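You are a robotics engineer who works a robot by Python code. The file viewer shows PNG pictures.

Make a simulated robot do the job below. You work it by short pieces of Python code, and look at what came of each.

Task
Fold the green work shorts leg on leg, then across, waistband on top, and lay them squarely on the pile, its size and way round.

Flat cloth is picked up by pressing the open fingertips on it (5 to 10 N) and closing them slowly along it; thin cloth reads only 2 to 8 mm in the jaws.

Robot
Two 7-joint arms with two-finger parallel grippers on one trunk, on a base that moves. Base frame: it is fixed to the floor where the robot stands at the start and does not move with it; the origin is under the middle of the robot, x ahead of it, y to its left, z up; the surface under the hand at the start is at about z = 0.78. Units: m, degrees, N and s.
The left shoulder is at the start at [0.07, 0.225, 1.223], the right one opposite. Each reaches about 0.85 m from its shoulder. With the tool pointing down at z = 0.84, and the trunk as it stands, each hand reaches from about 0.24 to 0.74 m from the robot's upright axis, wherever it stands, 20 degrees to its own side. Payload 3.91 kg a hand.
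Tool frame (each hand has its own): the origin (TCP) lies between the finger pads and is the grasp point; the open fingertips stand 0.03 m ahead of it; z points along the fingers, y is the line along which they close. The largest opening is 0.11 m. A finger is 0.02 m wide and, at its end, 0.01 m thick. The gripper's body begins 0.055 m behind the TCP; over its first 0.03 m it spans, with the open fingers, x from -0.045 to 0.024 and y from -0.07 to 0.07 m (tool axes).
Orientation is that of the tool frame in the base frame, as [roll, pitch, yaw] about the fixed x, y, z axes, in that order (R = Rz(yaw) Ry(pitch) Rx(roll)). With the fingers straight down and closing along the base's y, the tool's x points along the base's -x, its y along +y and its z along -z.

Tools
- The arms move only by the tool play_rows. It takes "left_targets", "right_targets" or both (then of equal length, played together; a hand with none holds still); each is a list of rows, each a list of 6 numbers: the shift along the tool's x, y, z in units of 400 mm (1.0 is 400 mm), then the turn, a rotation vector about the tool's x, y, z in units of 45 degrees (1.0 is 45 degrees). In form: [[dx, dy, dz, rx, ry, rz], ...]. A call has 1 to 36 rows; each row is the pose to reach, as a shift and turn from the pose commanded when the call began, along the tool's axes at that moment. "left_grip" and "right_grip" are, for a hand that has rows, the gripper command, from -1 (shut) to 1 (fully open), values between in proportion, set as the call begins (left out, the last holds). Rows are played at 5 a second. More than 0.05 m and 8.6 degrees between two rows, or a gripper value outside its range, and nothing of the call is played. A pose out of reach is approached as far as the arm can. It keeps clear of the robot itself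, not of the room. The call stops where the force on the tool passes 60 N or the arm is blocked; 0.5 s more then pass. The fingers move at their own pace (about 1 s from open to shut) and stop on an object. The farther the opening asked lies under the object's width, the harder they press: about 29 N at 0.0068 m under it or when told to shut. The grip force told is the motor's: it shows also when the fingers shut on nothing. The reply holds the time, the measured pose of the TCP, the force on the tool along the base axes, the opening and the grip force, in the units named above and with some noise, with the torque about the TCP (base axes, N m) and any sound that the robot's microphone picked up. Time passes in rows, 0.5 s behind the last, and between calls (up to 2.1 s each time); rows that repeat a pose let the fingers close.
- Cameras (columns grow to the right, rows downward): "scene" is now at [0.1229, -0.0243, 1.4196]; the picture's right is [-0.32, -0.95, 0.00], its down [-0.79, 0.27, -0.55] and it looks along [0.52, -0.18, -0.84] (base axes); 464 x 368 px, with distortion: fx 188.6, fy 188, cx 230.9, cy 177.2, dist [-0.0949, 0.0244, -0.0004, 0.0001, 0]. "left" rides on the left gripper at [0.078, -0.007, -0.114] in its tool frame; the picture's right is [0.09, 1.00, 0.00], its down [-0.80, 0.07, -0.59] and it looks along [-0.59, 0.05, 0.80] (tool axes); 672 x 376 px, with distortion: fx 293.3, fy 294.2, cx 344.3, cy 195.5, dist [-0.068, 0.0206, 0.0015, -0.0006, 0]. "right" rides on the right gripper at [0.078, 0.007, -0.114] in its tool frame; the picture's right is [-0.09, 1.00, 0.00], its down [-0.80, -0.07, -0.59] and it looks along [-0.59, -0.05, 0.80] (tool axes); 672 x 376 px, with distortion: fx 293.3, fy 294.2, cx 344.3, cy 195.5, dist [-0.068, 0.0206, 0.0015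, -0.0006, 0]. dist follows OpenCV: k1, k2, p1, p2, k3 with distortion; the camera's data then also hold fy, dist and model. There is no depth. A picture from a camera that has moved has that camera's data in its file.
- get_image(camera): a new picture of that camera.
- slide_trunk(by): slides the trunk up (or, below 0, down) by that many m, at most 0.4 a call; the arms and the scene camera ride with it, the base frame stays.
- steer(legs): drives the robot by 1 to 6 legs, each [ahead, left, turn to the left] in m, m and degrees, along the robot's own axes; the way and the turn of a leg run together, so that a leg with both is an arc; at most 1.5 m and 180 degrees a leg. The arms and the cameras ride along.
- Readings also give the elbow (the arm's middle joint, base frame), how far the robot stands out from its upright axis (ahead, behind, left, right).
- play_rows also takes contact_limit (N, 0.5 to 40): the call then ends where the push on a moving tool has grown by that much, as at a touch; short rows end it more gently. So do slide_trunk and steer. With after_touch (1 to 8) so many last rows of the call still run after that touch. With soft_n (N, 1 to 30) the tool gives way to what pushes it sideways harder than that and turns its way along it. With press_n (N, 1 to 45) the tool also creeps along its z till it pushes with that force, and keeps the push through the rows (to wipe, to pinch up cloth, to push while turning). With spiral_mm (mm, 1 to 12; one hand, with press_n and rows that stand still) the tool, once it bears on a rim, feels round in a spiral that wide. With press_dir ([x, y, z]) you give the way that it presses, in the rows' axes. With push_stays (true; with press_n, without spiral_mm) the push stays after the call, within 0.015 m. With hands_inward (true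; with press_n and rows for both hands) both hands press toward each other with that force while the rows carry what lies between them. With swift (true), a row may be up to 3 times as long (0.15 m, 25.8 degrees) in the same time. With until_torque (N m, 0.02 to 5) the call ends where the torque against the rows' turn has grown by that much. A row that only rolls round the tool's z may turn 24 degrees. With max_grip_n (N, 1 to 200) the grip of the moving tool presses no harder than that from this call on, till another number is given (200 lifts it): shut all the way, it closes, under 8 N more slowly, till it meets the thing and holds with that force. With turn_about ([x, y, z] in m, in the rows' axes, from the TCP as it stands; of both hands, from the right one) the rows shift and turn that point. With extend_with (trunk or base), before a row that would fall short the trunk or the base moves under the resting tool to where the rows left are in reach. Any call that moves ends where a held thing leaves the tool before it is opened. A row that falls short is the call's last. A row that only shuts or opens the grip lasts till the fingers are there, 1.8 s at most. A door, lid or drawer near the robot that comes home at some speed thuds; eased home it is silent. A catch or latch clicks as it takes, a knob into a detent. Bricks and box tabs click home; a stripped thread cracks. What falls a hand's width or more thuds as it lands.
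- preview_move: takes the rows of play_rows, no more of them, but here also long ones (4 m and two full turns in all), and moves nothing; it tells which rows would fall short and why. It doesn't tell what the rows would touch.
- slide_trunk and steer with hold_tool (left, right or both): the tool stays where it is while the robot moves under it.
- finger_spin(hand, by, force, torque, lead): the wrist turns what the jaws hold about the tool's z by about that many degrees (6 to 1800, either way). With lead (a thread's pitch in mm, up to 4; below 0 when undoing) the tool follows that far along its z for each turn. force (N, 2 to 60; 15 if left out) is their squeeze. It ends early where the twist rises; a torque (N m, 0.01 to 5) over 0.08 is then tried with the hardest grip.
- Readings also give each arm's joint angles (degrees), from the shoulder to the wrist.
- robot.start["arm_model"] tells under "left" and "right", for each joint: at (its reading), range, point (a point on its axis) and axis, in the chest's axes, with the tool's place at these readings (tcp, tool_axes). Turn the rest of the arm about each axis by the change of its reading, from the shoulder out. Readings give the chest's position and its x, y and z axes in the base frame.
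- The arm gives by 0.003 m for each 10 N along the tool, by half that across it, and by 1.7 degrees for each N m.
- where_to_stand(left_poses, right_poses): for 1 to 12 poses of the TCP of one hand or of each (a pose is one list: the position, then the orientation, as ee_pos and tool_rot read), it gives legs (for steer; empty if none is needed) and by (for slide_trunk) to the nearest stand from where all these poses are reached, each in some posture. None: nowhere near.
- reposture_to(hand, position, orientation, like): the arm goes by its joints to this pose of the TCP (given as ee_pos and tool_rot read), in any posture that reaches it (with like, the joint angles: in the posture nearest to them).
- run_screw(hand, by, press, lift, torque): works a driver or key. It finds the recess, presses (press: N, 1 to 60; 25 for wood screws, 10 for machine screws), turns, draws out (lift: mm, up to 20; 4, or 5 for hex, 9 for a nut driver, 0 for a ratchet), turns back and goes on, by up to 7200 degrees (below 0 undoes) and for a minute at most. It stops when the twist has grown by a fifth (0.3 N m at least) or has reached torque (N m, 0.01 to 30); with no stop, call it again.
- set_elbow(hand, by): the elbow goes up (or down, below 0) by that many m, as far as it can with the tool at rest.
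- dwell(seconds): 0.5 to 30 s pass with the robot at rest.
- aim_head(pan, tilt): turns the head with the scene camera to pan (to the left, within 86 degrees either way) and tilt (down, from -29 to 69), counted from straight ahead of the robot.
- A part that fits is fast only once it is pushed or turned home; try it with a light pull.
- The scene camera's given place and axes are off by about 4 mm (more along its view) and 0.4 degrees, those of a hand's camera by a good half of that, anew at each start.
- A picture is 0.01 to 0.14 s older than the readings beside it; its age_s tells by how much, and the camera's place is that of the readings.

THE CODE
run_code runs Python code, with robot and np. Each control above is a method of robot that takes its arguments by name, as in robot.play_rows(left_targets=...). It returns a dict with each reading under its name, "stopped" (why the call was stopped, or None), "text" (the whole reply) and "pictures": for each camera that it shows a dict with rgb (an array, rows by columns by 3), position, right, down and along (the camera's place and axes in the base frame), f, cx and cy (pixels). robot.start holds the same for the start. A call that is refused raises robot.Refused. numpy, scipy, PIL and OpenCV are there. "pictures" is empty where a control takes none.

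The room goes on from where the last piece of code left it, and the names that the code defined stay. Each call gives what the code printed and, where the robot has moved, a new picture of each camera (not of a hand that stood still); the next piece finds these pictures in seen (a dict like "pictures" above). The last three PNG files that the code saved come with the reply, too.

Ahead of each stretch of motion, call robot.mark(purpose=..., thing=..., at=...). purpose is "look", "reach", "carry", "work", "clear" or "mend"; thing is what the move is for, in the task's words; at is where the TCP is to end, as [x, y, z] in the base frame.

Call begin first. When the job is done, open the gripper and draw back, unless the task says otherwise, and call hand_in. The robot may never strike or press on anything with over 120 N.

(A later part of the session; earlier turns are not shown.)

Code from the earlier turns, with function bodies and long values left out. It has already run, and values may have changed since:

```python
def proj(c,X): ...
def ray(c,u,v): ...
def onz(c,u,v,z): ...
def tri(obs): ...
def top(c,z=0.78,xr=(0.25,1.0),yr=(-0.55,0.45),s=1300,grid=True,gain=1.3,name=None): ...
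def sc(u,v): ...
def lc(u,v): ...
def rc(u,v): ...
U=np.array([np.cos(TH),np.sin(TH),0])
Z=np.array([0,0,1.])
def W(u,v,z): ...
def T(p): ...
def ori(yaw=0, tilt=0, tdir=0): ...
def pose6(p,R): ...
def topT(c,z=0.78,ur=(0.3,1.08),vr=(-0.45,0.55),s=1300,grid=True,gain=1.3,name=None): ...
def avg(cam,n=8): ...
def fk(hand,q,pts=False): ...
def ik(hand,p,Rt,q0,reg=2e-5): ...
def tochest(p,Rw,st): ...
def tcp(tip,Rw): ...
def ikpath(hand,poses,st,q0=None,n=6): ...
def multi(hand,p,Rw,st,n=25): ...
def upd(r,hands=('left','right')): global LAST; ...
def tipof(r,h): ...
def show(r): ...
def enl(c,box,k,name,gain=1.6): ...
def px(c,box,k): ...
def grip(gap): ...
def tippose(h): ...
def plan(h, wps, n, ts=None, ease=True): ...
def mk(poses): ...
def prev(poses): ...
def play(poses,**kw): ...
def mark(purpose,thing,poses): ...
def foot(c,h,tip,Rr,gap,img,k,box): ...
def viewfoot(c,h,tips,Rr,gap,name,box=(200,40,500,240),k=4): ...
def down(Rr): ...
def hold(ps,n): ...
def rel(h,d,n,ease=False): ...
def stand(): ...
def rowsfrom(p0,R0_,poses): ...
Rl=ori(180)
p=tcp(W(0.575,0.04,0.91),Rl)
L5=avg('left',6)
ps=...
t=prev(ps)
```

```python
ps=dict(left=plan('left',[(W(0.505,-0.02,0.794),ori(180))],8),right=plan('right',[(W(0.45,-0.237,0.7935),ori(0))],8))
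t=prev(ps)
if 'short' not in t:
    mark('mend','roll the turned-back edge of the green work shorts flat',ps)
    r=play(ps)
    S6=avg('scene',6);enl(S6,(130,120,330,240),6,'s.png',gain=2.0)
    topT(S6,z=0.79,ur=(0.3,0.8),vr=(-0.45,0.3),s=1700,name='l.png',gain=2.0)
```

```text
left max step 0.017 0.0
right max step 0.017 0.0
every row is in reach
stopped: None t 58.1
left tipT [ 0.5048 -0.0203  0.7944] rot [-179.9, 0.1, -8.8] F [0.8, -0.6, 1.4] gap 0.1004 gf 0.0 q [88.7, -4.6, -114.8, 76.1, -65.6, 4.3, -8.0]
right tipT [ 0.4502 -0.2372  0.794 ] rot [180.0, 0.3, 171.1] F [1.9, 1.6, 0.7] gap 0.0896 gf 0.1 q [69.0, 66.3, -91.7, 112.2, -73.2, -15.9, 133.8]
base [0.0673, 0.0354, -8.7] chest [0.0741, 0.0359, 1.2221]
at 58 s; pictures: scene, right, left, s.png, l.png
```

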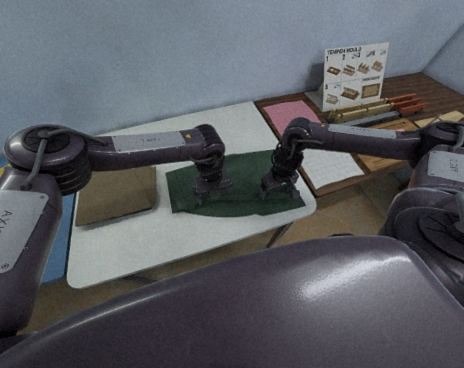

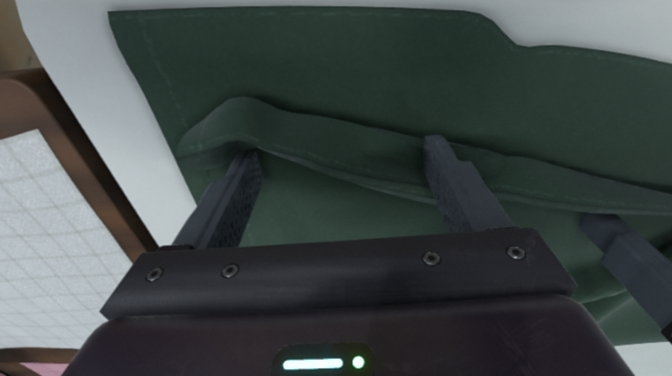

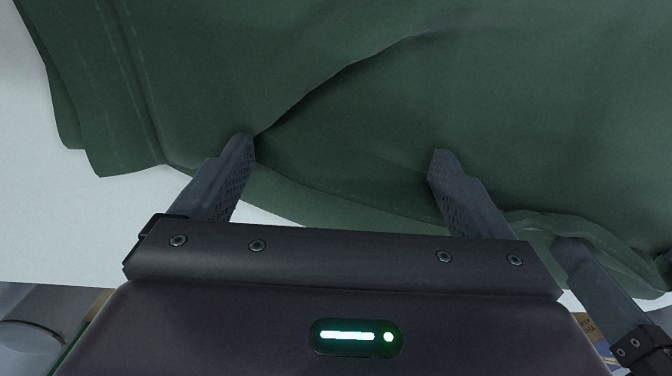

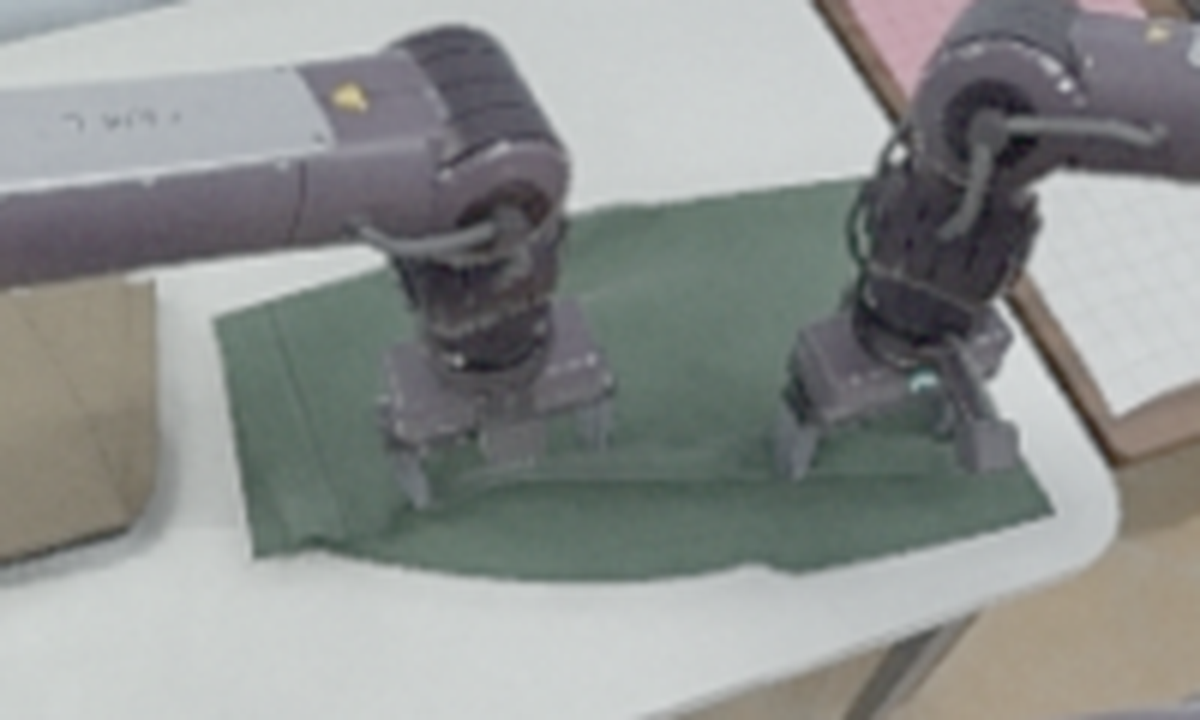

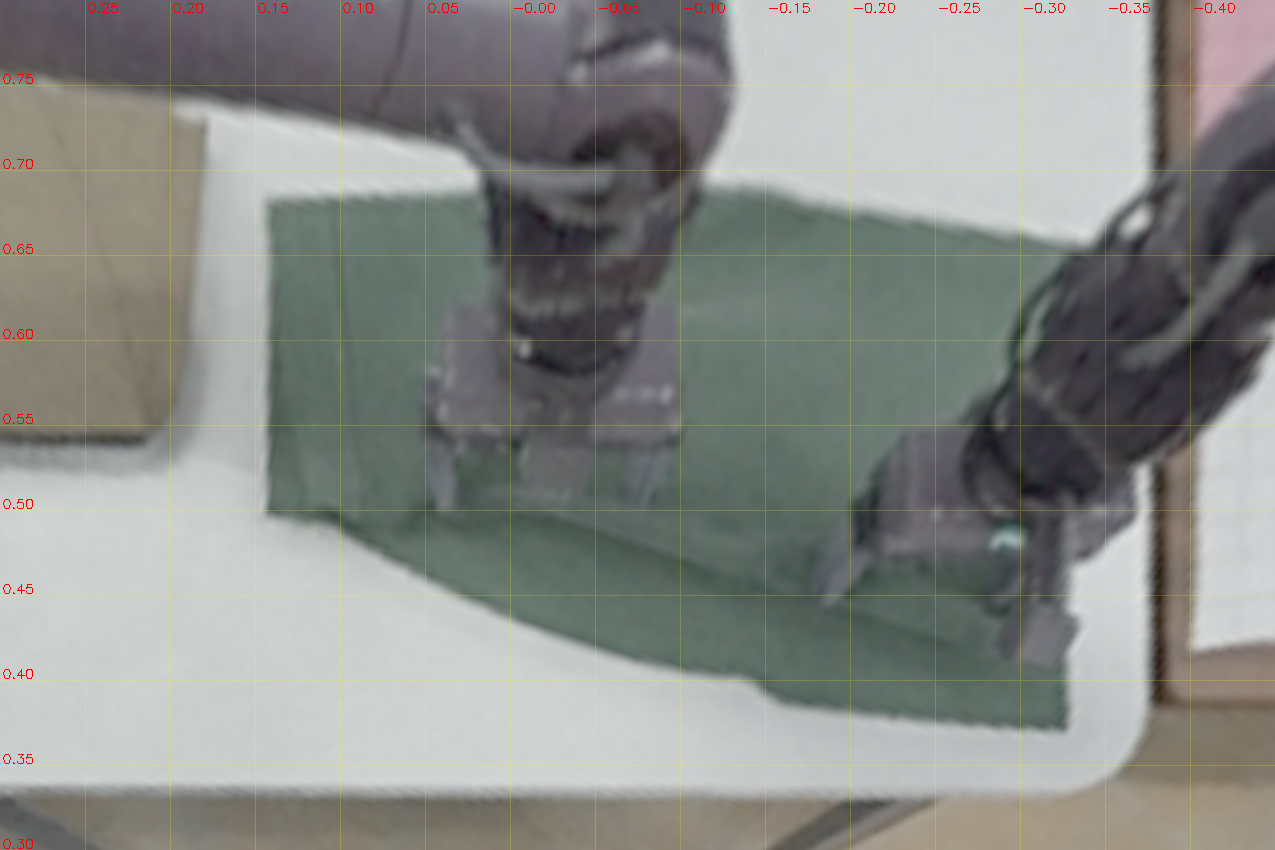

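```python
L6=avg('left',6);R6=avg('right',4)
enl(L6,(0,0,672,320),2,'l.png',gain=2.3);enl(R6,(80,0,672,350),2,'r.png',gain=2.1)
```

```text
at 58 s; pictures: l.png, r.png
```

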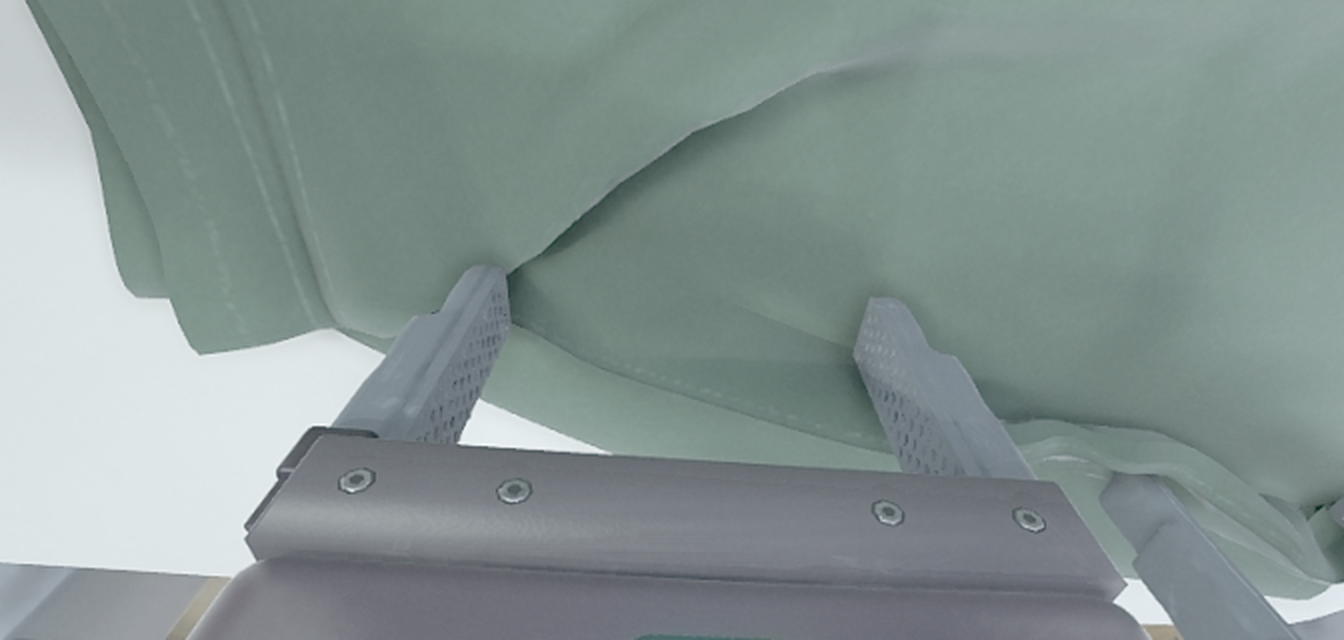

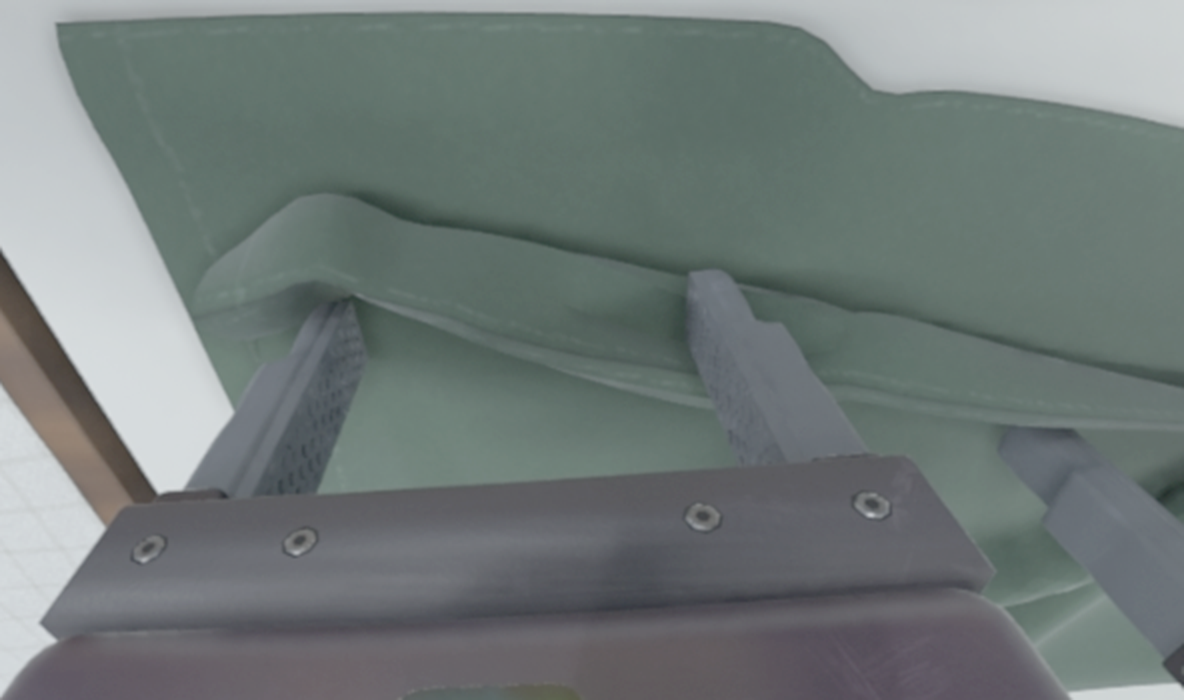

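```python
Rt=ori(180,12,90)
ps=dict(left=plan('left',[(W(0.497,-0.02,0.8055),Rt),(W(0.395,-0.02,0.8045),Rt)],11,ts=[0.22,1]),right=plan('right',[(W(0.443,-0.237,0.7935),ori(0)),(W(0.355,-0.24,0.7925),ori(0))],11,ts=[0.22,1]))
t=prev(ps)
if 'short' not in t:
    mark('mend','roll the turned-back edge of the green work shorts flat',ps)
    r=play(ps)
    S6=avg('scene',6)
    topT(S6,z=0.79,ur=(0.3,0.8),vr=(-0.45,0.3),s=1700,name='s.png',gain=2.0)
    L6=avg('left',6);R6=avg('right',4)
    enl(L6,(0,0,672,320),2,'l.png',gain=2.3);enl(R6,(80,0,672,350),2,'r.png',gain=2.1)
```

```text
left max step 0.016 4.8
right max step 0.014 0.1
every row is in reach
stopped: None t 60.8
left tipT [ 0.395  -0.0206  0.8052] rot [-168.1, 0.1, -8.8] F [1.2, 0.5, 1.0] gap 0.1004 gf 0.1 q [92.3, -16.1, -116.9, 87.2, -74.1, 6.1, 12.7]
right tipT [ 0.3545 -0.2402  0.7927] rot [179.8, -0.2, 171.1] F [1.1, 0.7, 0.1] gap 0.0896 gf 0.0 q [64.6, 78.4, -95.2, 128.8, -68.7, -22.2, 136.4]
base [0.0673, 0.0354, -8.7] chest [0.0727, 0.0354, 1.2225]
at 61 s; pictures: scene, right, left, s.png, l.png, r.png
```

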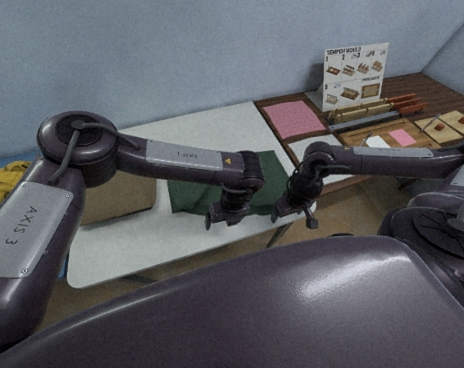

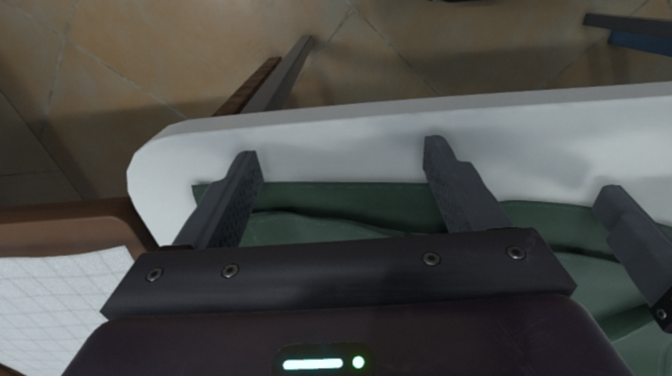

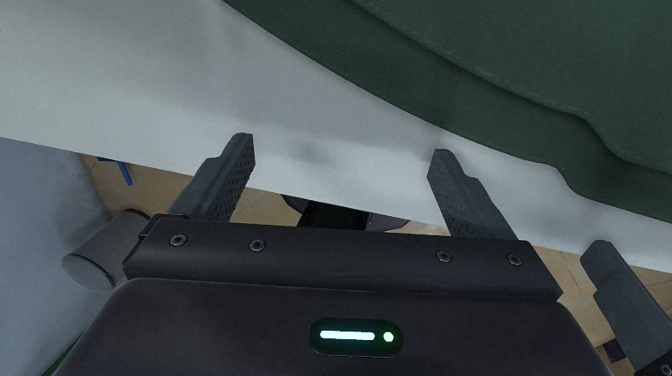

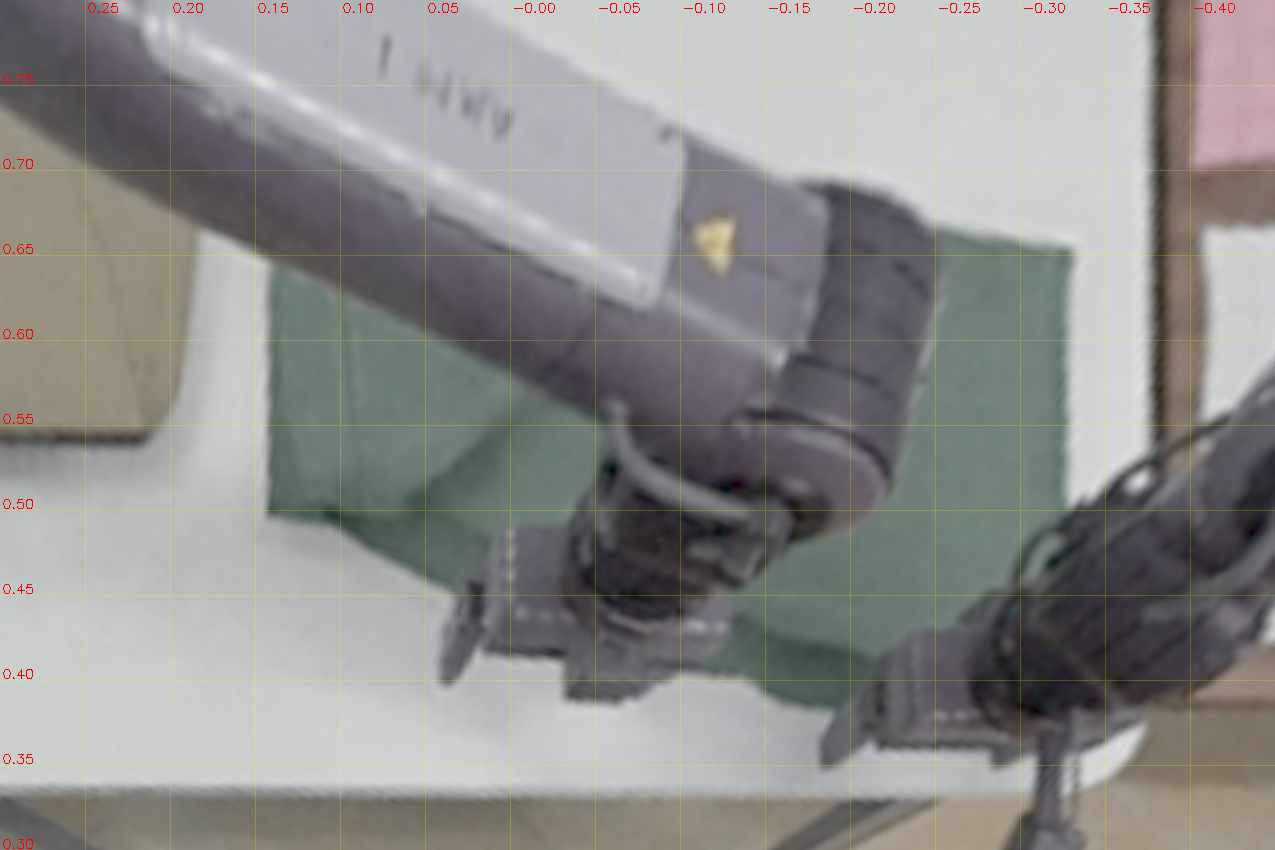

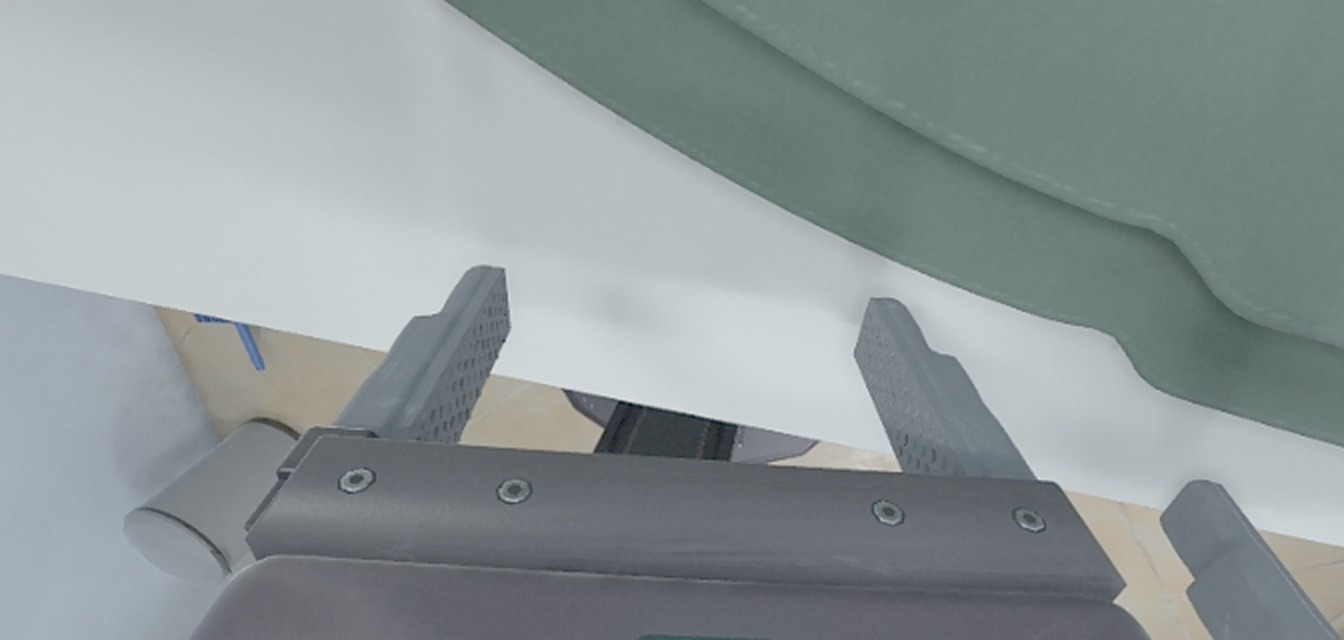

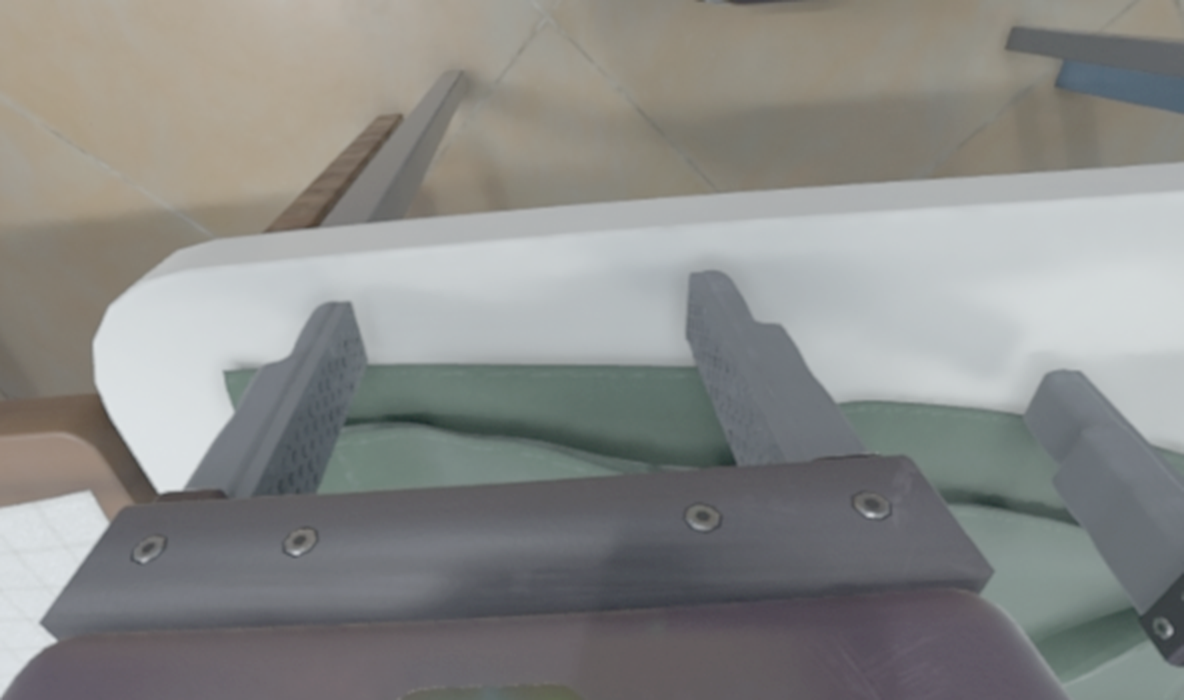

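```python
ps=dict(left=plan('left',[(W(0.41,-0.01,0.85),ori(180,6,90)),(W(0.56,0.08,0.94),ori(180))],11,ts=[0.3,1]),right=plan('right',[(W(0.36,-0.245,0.84),ori(0)),(W(0.41,-0.27,0.91),ori(0))],11,ts=[0.45,1]))
t=prev(ps)
if 'short' not in t:
    mark('clear','top leg of the green work shorts',ps)
    r=play(ps)
    S6=avg('scene',6)
    topT(S6,z=0.79,ur=(0.3,0.8),vr=(-0.45,0.3),s=1700,name='s.png',gain=2.0)
    L6=avg('left',6);R6=avg('right',4)
    enl(L6,(150,0,672,280),3,'l.png',gain=2.3);enl(R6,(150,0,672,280),3,'r.png',gain=2.1)
```

```text
left max step 0.033 1.8
right max step 0.018 0.1
every row is in reach
stopped: None t 63.5
left tipT [0.5611 0.0803 0.9398] rot [-179.7, -0.1, -9.4] F [-0.4, -0.3, 0.8] gap 0.1004 gf 0.2 q [111.2, 11.7, -116.4, 89.0, -68.5, 20.7, -14.2]
right tipT [ 0.411  -0.2695  0.9096] rot [-179.8, 0.0, 171.0] F [0.3, 1.9, -0.6] gap 0.0896 gf 0.1 q [107.6, 79.6, -112.8, 128.6, -83.9, -1.3, 138.5]
base [0.0673, 0.0354, -8.7] chest [0.0742, 0.0363, 1.2232]
at 63 s; pictures: scene, right, left, s.png, l.png, r.png
```

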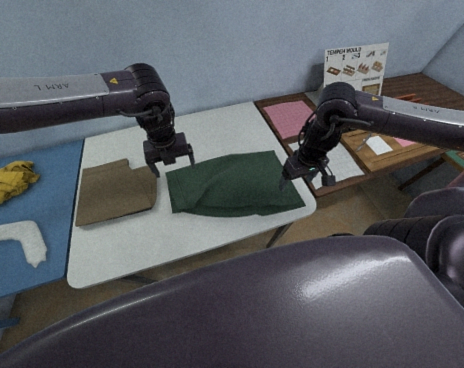

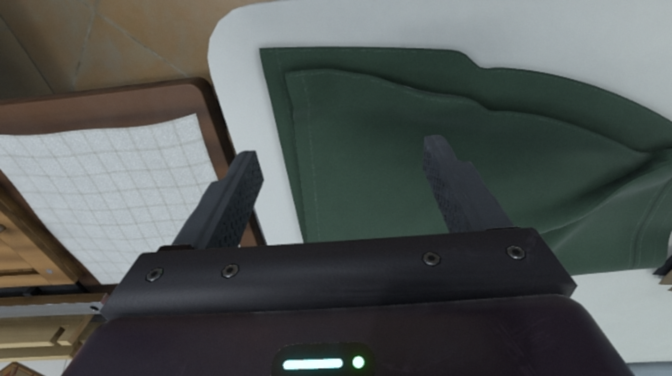

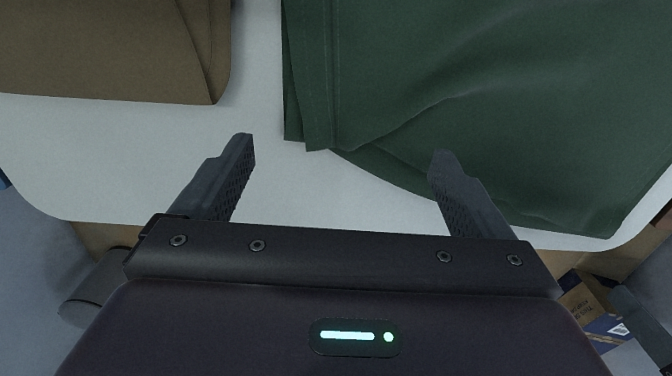

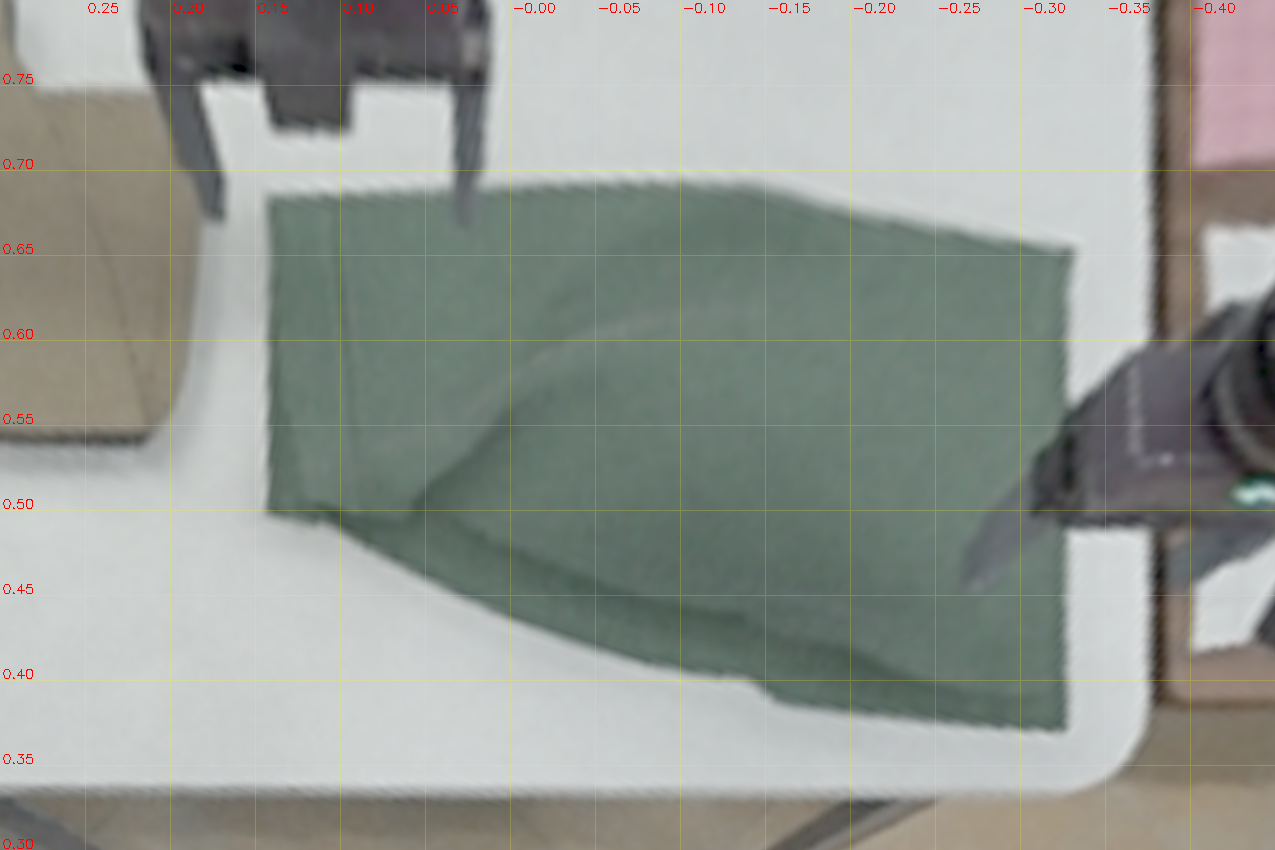

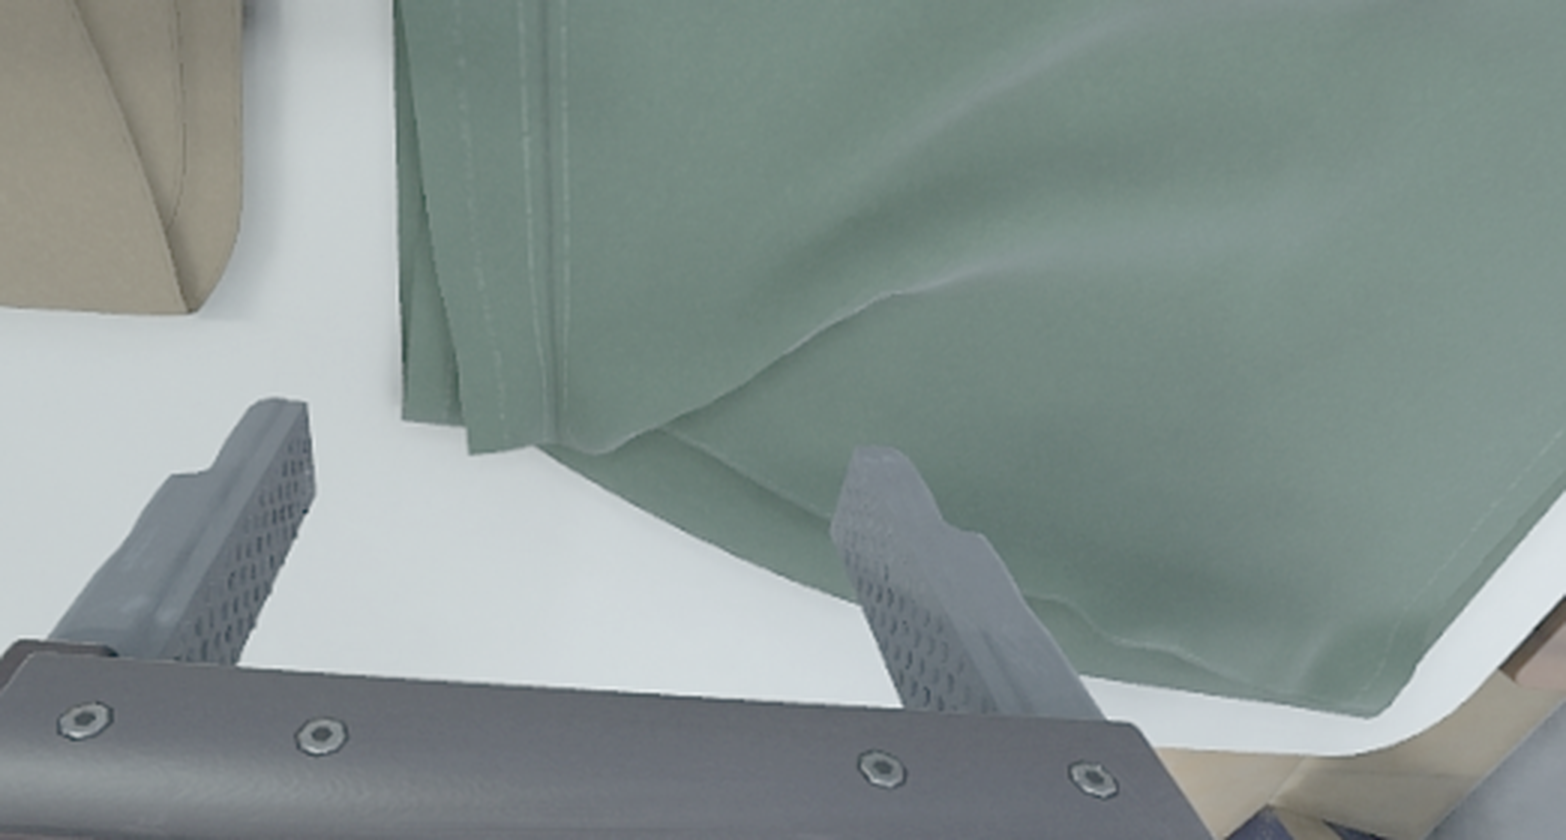

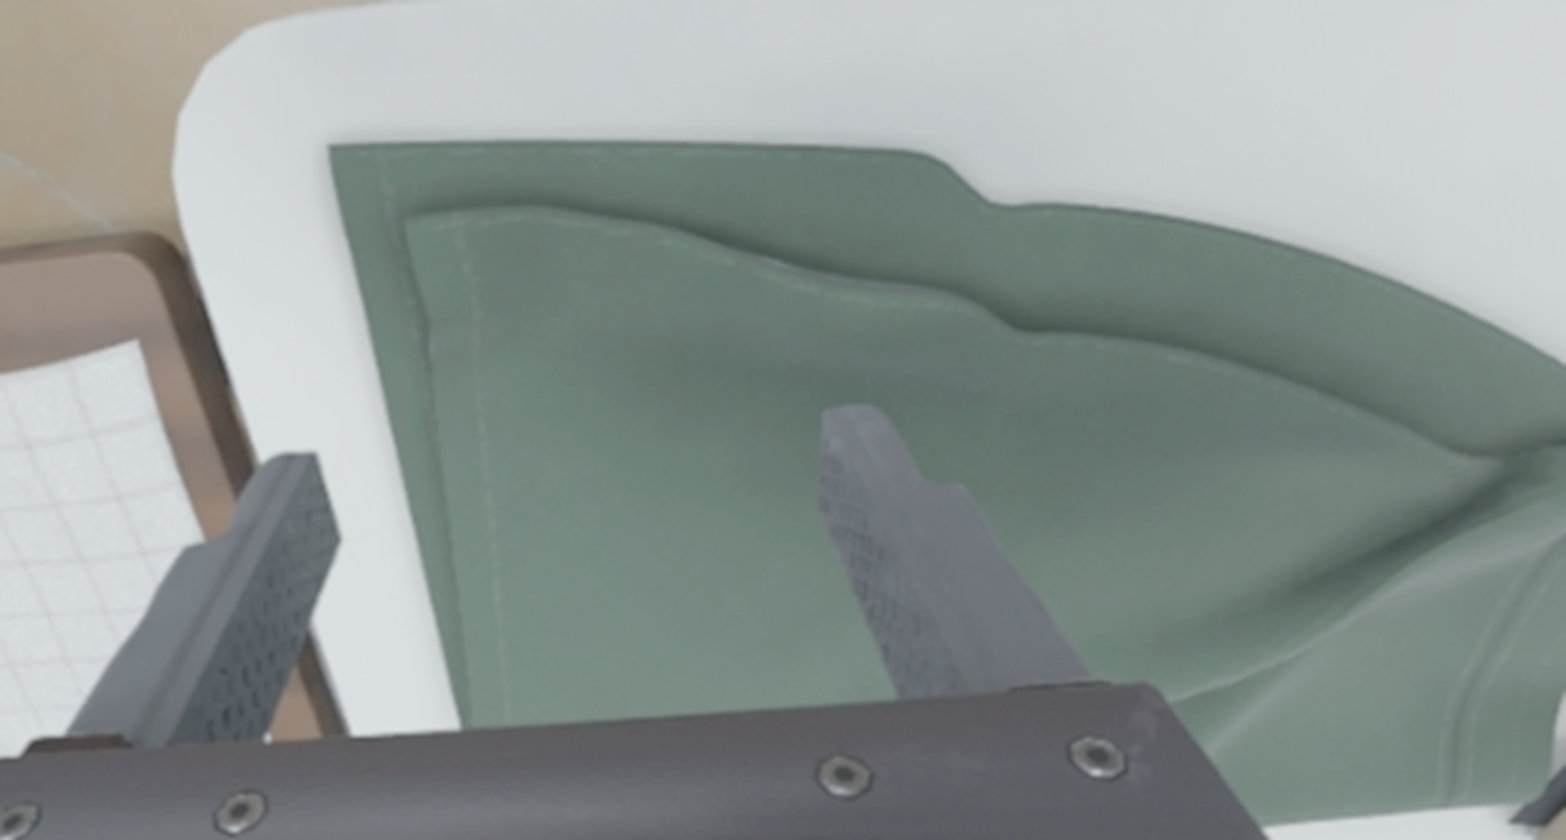

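```python
Rs=ori(146)
ps=dict(left=plan('left',[(W(0.53,0.037,0.85),Rs),(W(0.524,0.032,0.80),Rs)],9,ts=[0.65,1]))
t=prev(ps)
if 'short' not in t:
    mark('mend','smooth the pleat in the green work shorts',ps)
    r=play(ps,left_grip=grip(0.065))
    ps=dict(left=hold(rel('left',-0.005*Z,1),6))
    r=play(ps,press_n=4)
    L6=avg('left',4);enl(L6,(150,0,550,260),3,'l.png',gain=2.3)
```

```text
left max step 0.022 7.4
every row is in reach
stopped: None t 65.8
left tipT [0.5226 0.0305 0.8005] rot [179.9, 0.0, -42.8] F [0.0, 1.2, 2.0] gap 0.0656 gf 0.0 q [97.8, 0.0, -125.9, 83.8, -54.8, 11.2, -39.1]
right tipT [ 0.411  -0.2694  0.9096] rot [-179.7, 0.0, 171.0] F [0.7, 0.8, 0.7] gap 0.0896 gf 0.0 q [107.5, 79.5, -112.7, 128.7, -83.9, -1.4, 138.6]
base [0.0673, 0.0354, -8.7] chest [0.0739, 0.036, 1.2232]
stopped: None t 67.5
left tipT [0.523  0.0302 0.7925] rot [179.9, 0.0, -42.8] F [0.6, -1.5, 1.3] gap 0.0656 gf 0.0 q [96.7, -0.4, -126.4, 82.8, -54.3, 10.9, -39.4]
right tipT [ 0.411  -0.2695  0.9096] rot [-179.7, 0.0, 171.0] F [0.6, 0.7, 0.6] gap 0.0896 gf 0.0 q [107.5, 79.5, -112.7, 128.7, -83.9, -1.4, 138.6]
base [0.0673, 0.0354, -8.7] chest [0.0738, 0.0359, 1.2232]
at 68 s; pictures: scene, left, l.png
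```

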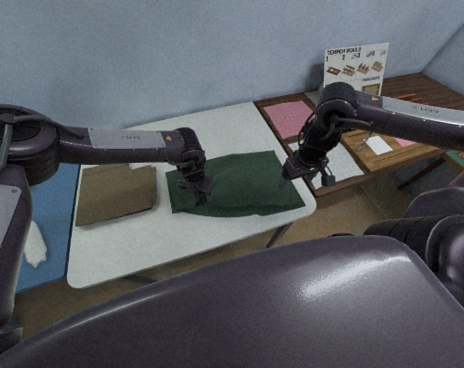

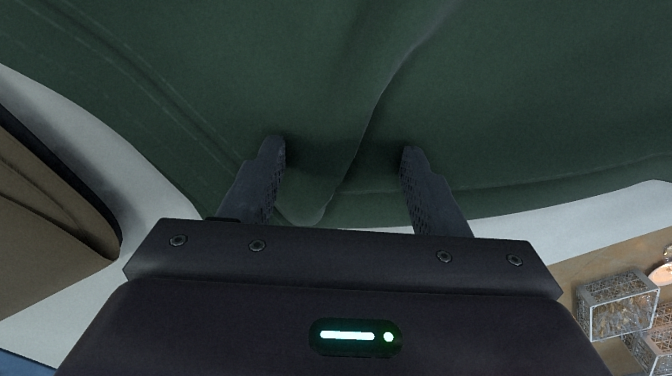

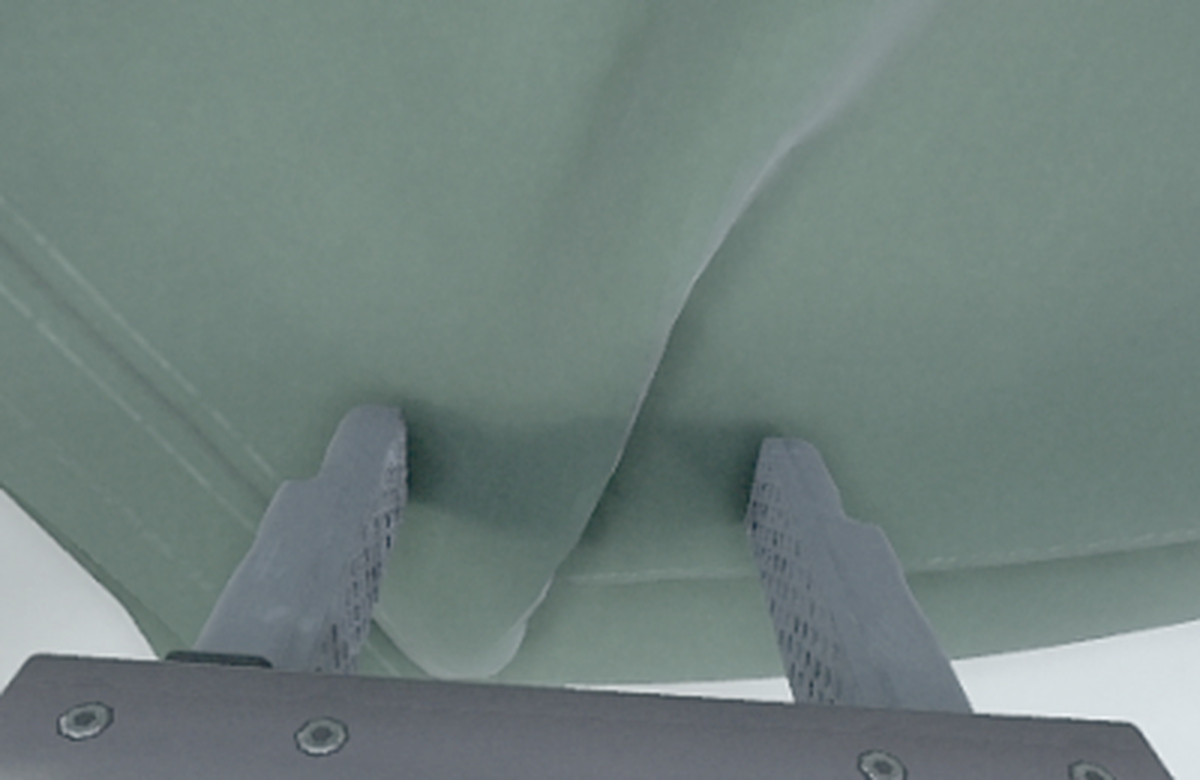

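```python
ps=dict(left=hold(rel('left',-0.005*Z,1),1));r=play(ps)
if r['left_force'][2]<12:
    ps=dict(left=hold(rel('left',-0.005*U,4),2));r=play(ps,left_grip=1)
L6=avg('left',4);enl(L6,(150,0,550,260),3,'l.png',gain=2.3)
S6=avg('scene',6);topT(S6,z=0.79,ur=(0.3,0.8),vr=(-0.45,0.3),s=1700,name='s.png',gain=2.0)
```

```text
stopped: None t 68.2
left tipT [0.5233 0.0303 0.7876] rot [179.9, 0.0, -42.8] F [-0.4, 0.4, 2.0] gap 0.0656 gf 0.0 q [96.1, -0.7, -126.7, 82.1, -54.0, 10.6, -39.6]
right tipT [ 0.411  -0.2694  0.9096] rot [-179.7, 0.0, 171.0] F [0.8, 0.7, 0.8] gap 0.0896 gf 0.0 q [107.5, 79.5, -112.7, 128.7, -83.9, -1.4, 138.6]
base [0.0673, 0.0354, -8.7] chest [0.0738, 0.0359, 1.2232]
stopped: None t 69.5
left tipT [0.5181 0.0309 0.7882] rot [179.7, -0.2, -42.8] F [0.7, -0.8, 1.3] gap 0.11 gf 0.2 q [96.2, 0.1, -126.4, 83.7, -53.8, 9.8, -39.0]
right tipT [ 0.411  -0.2694  0.9095] rot [-179.8, 0.0, 171.0] F [0.7, 0.6, 0.7] gap 0.0896 gf 0.0 q [107.5, 79.5, -112.7, 128.7, -83.9, -1.4, 138.6]
base [0.0673, 0.0354, -8.7] chest [0.0739, 0.0359, 1.2232]
at 70 s; pictures: scene, left, l.png, s.png
```

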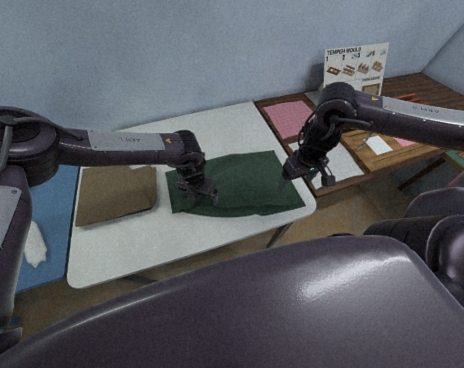

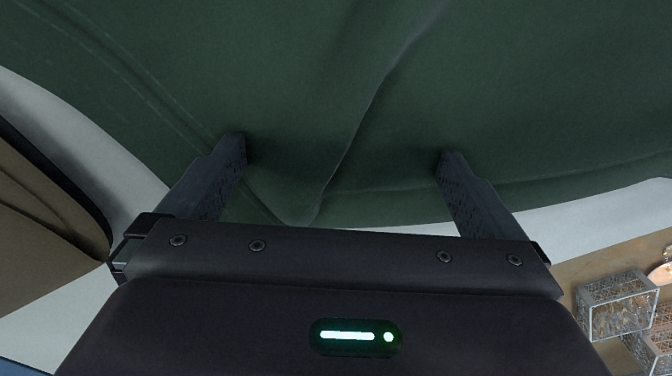

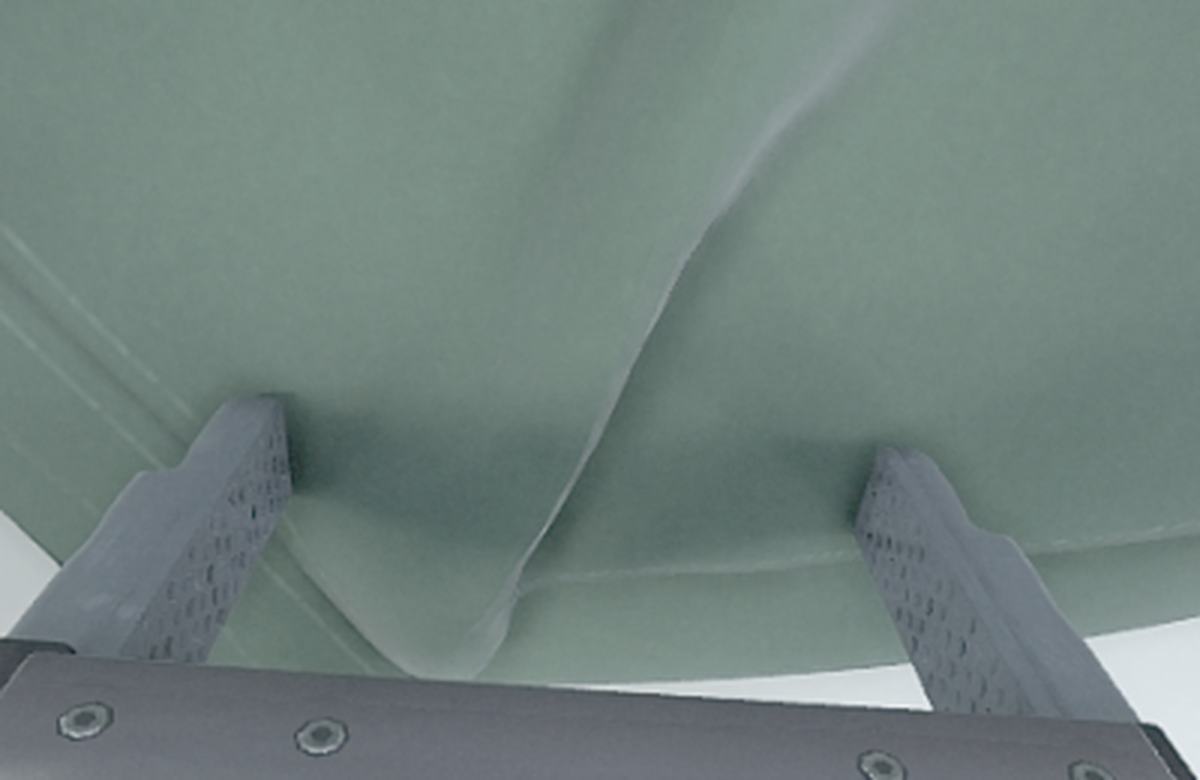

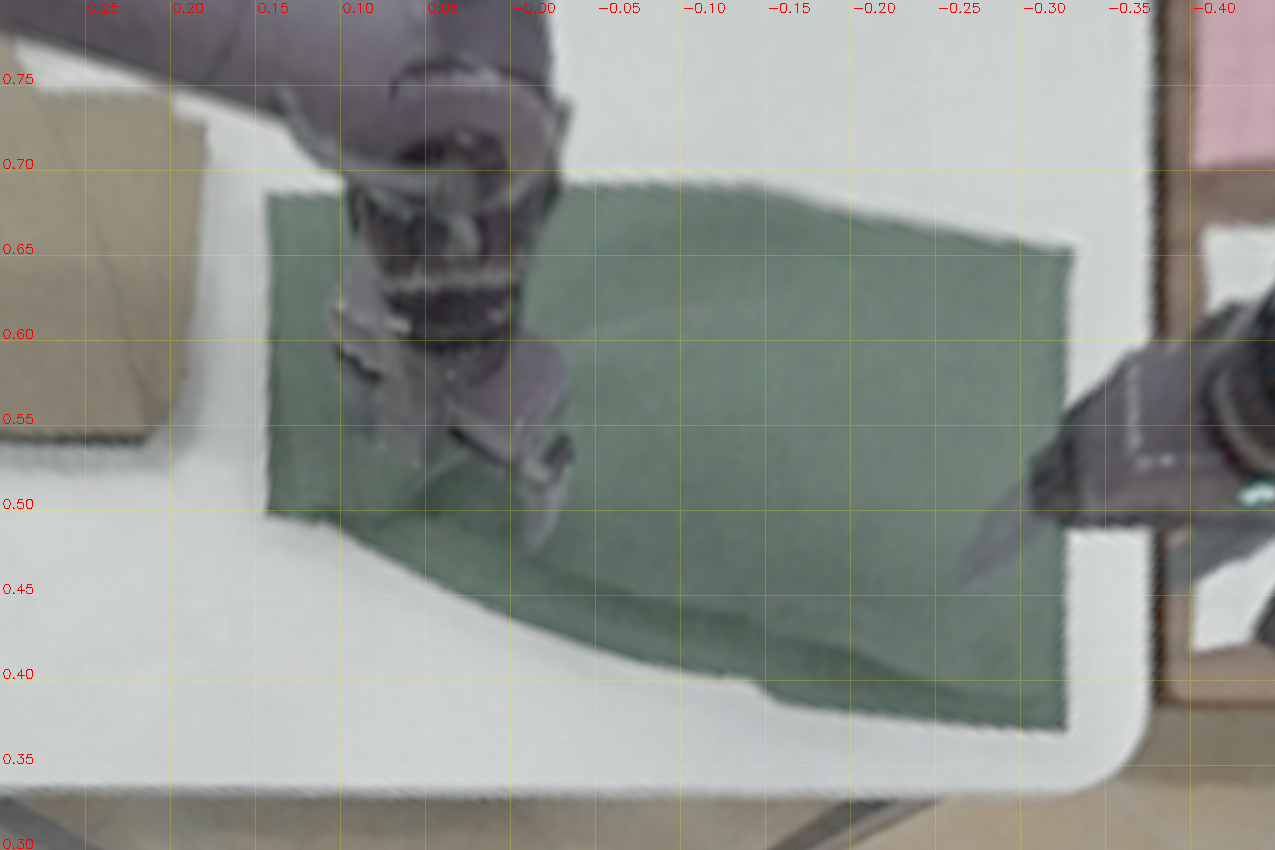

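```python
ps=dict(left=hold(plan('left',[(W(0.523,0.031,0.799),Rs)],1),3));r=play(ps,left_grip=grip(0.068))
ps=dict(left=hold(plan('left',[(W(0.523,0.031,0.787),Rs)],2),6));r=play(ps,press_n=6)
L6=avg('left',2);enl(L6,(150,0,550,260),3,'r.png',gain=2.3)
```

```text
stopped: None t 70.9
left tipT [0.5226 0.0305 0.7988] rot [-179.8, 0.1, -42.8] F [-1.1, 0.0, -0.4] gap 0.068 gf 0.1 q [97.4, -0.3, -125.8, 83.4, -55.1, 11.0, -39.2]
right tipT [ 0.411  -0.2694  0.9096] rot [-179.7, 0.0, 171.0] F [0.5, 0.8, 0.7] gap 0.0896 gf 0.0 q [107.5, 79.5, -112.7, 128.7, -83.9, -1.4, 138.6]
base [0.0673, 0.0354, -8.7] chest [0.0738, 0.0359, 1.2232]
stopped: None t 72.7
left tipT [0.5235 0.031  0.7846] rot [179.7, 0.1, -43.3] F [-0.7, -0.4, 6.2] gap 0.068 gf 0.1 q [95.6, -0.6, -126.8, 81.6, -53.8, 10.7, -40.6]
right tipT [ 0.4107 -0.2694  0.9096] rot [-179.8, 0.0, 171.0] F [-0.2, 1.4, 0.9] gap 0.0896 gf 0.0 q [107.5, 79.4, -112.7, 128.6, -83.8, -1.4, 138.6]
base [0.0673, 0.0354, -8.7] chest [0.073, 0.036, 1.2232]
at 73 s; pictures: scene, left, r.png
```

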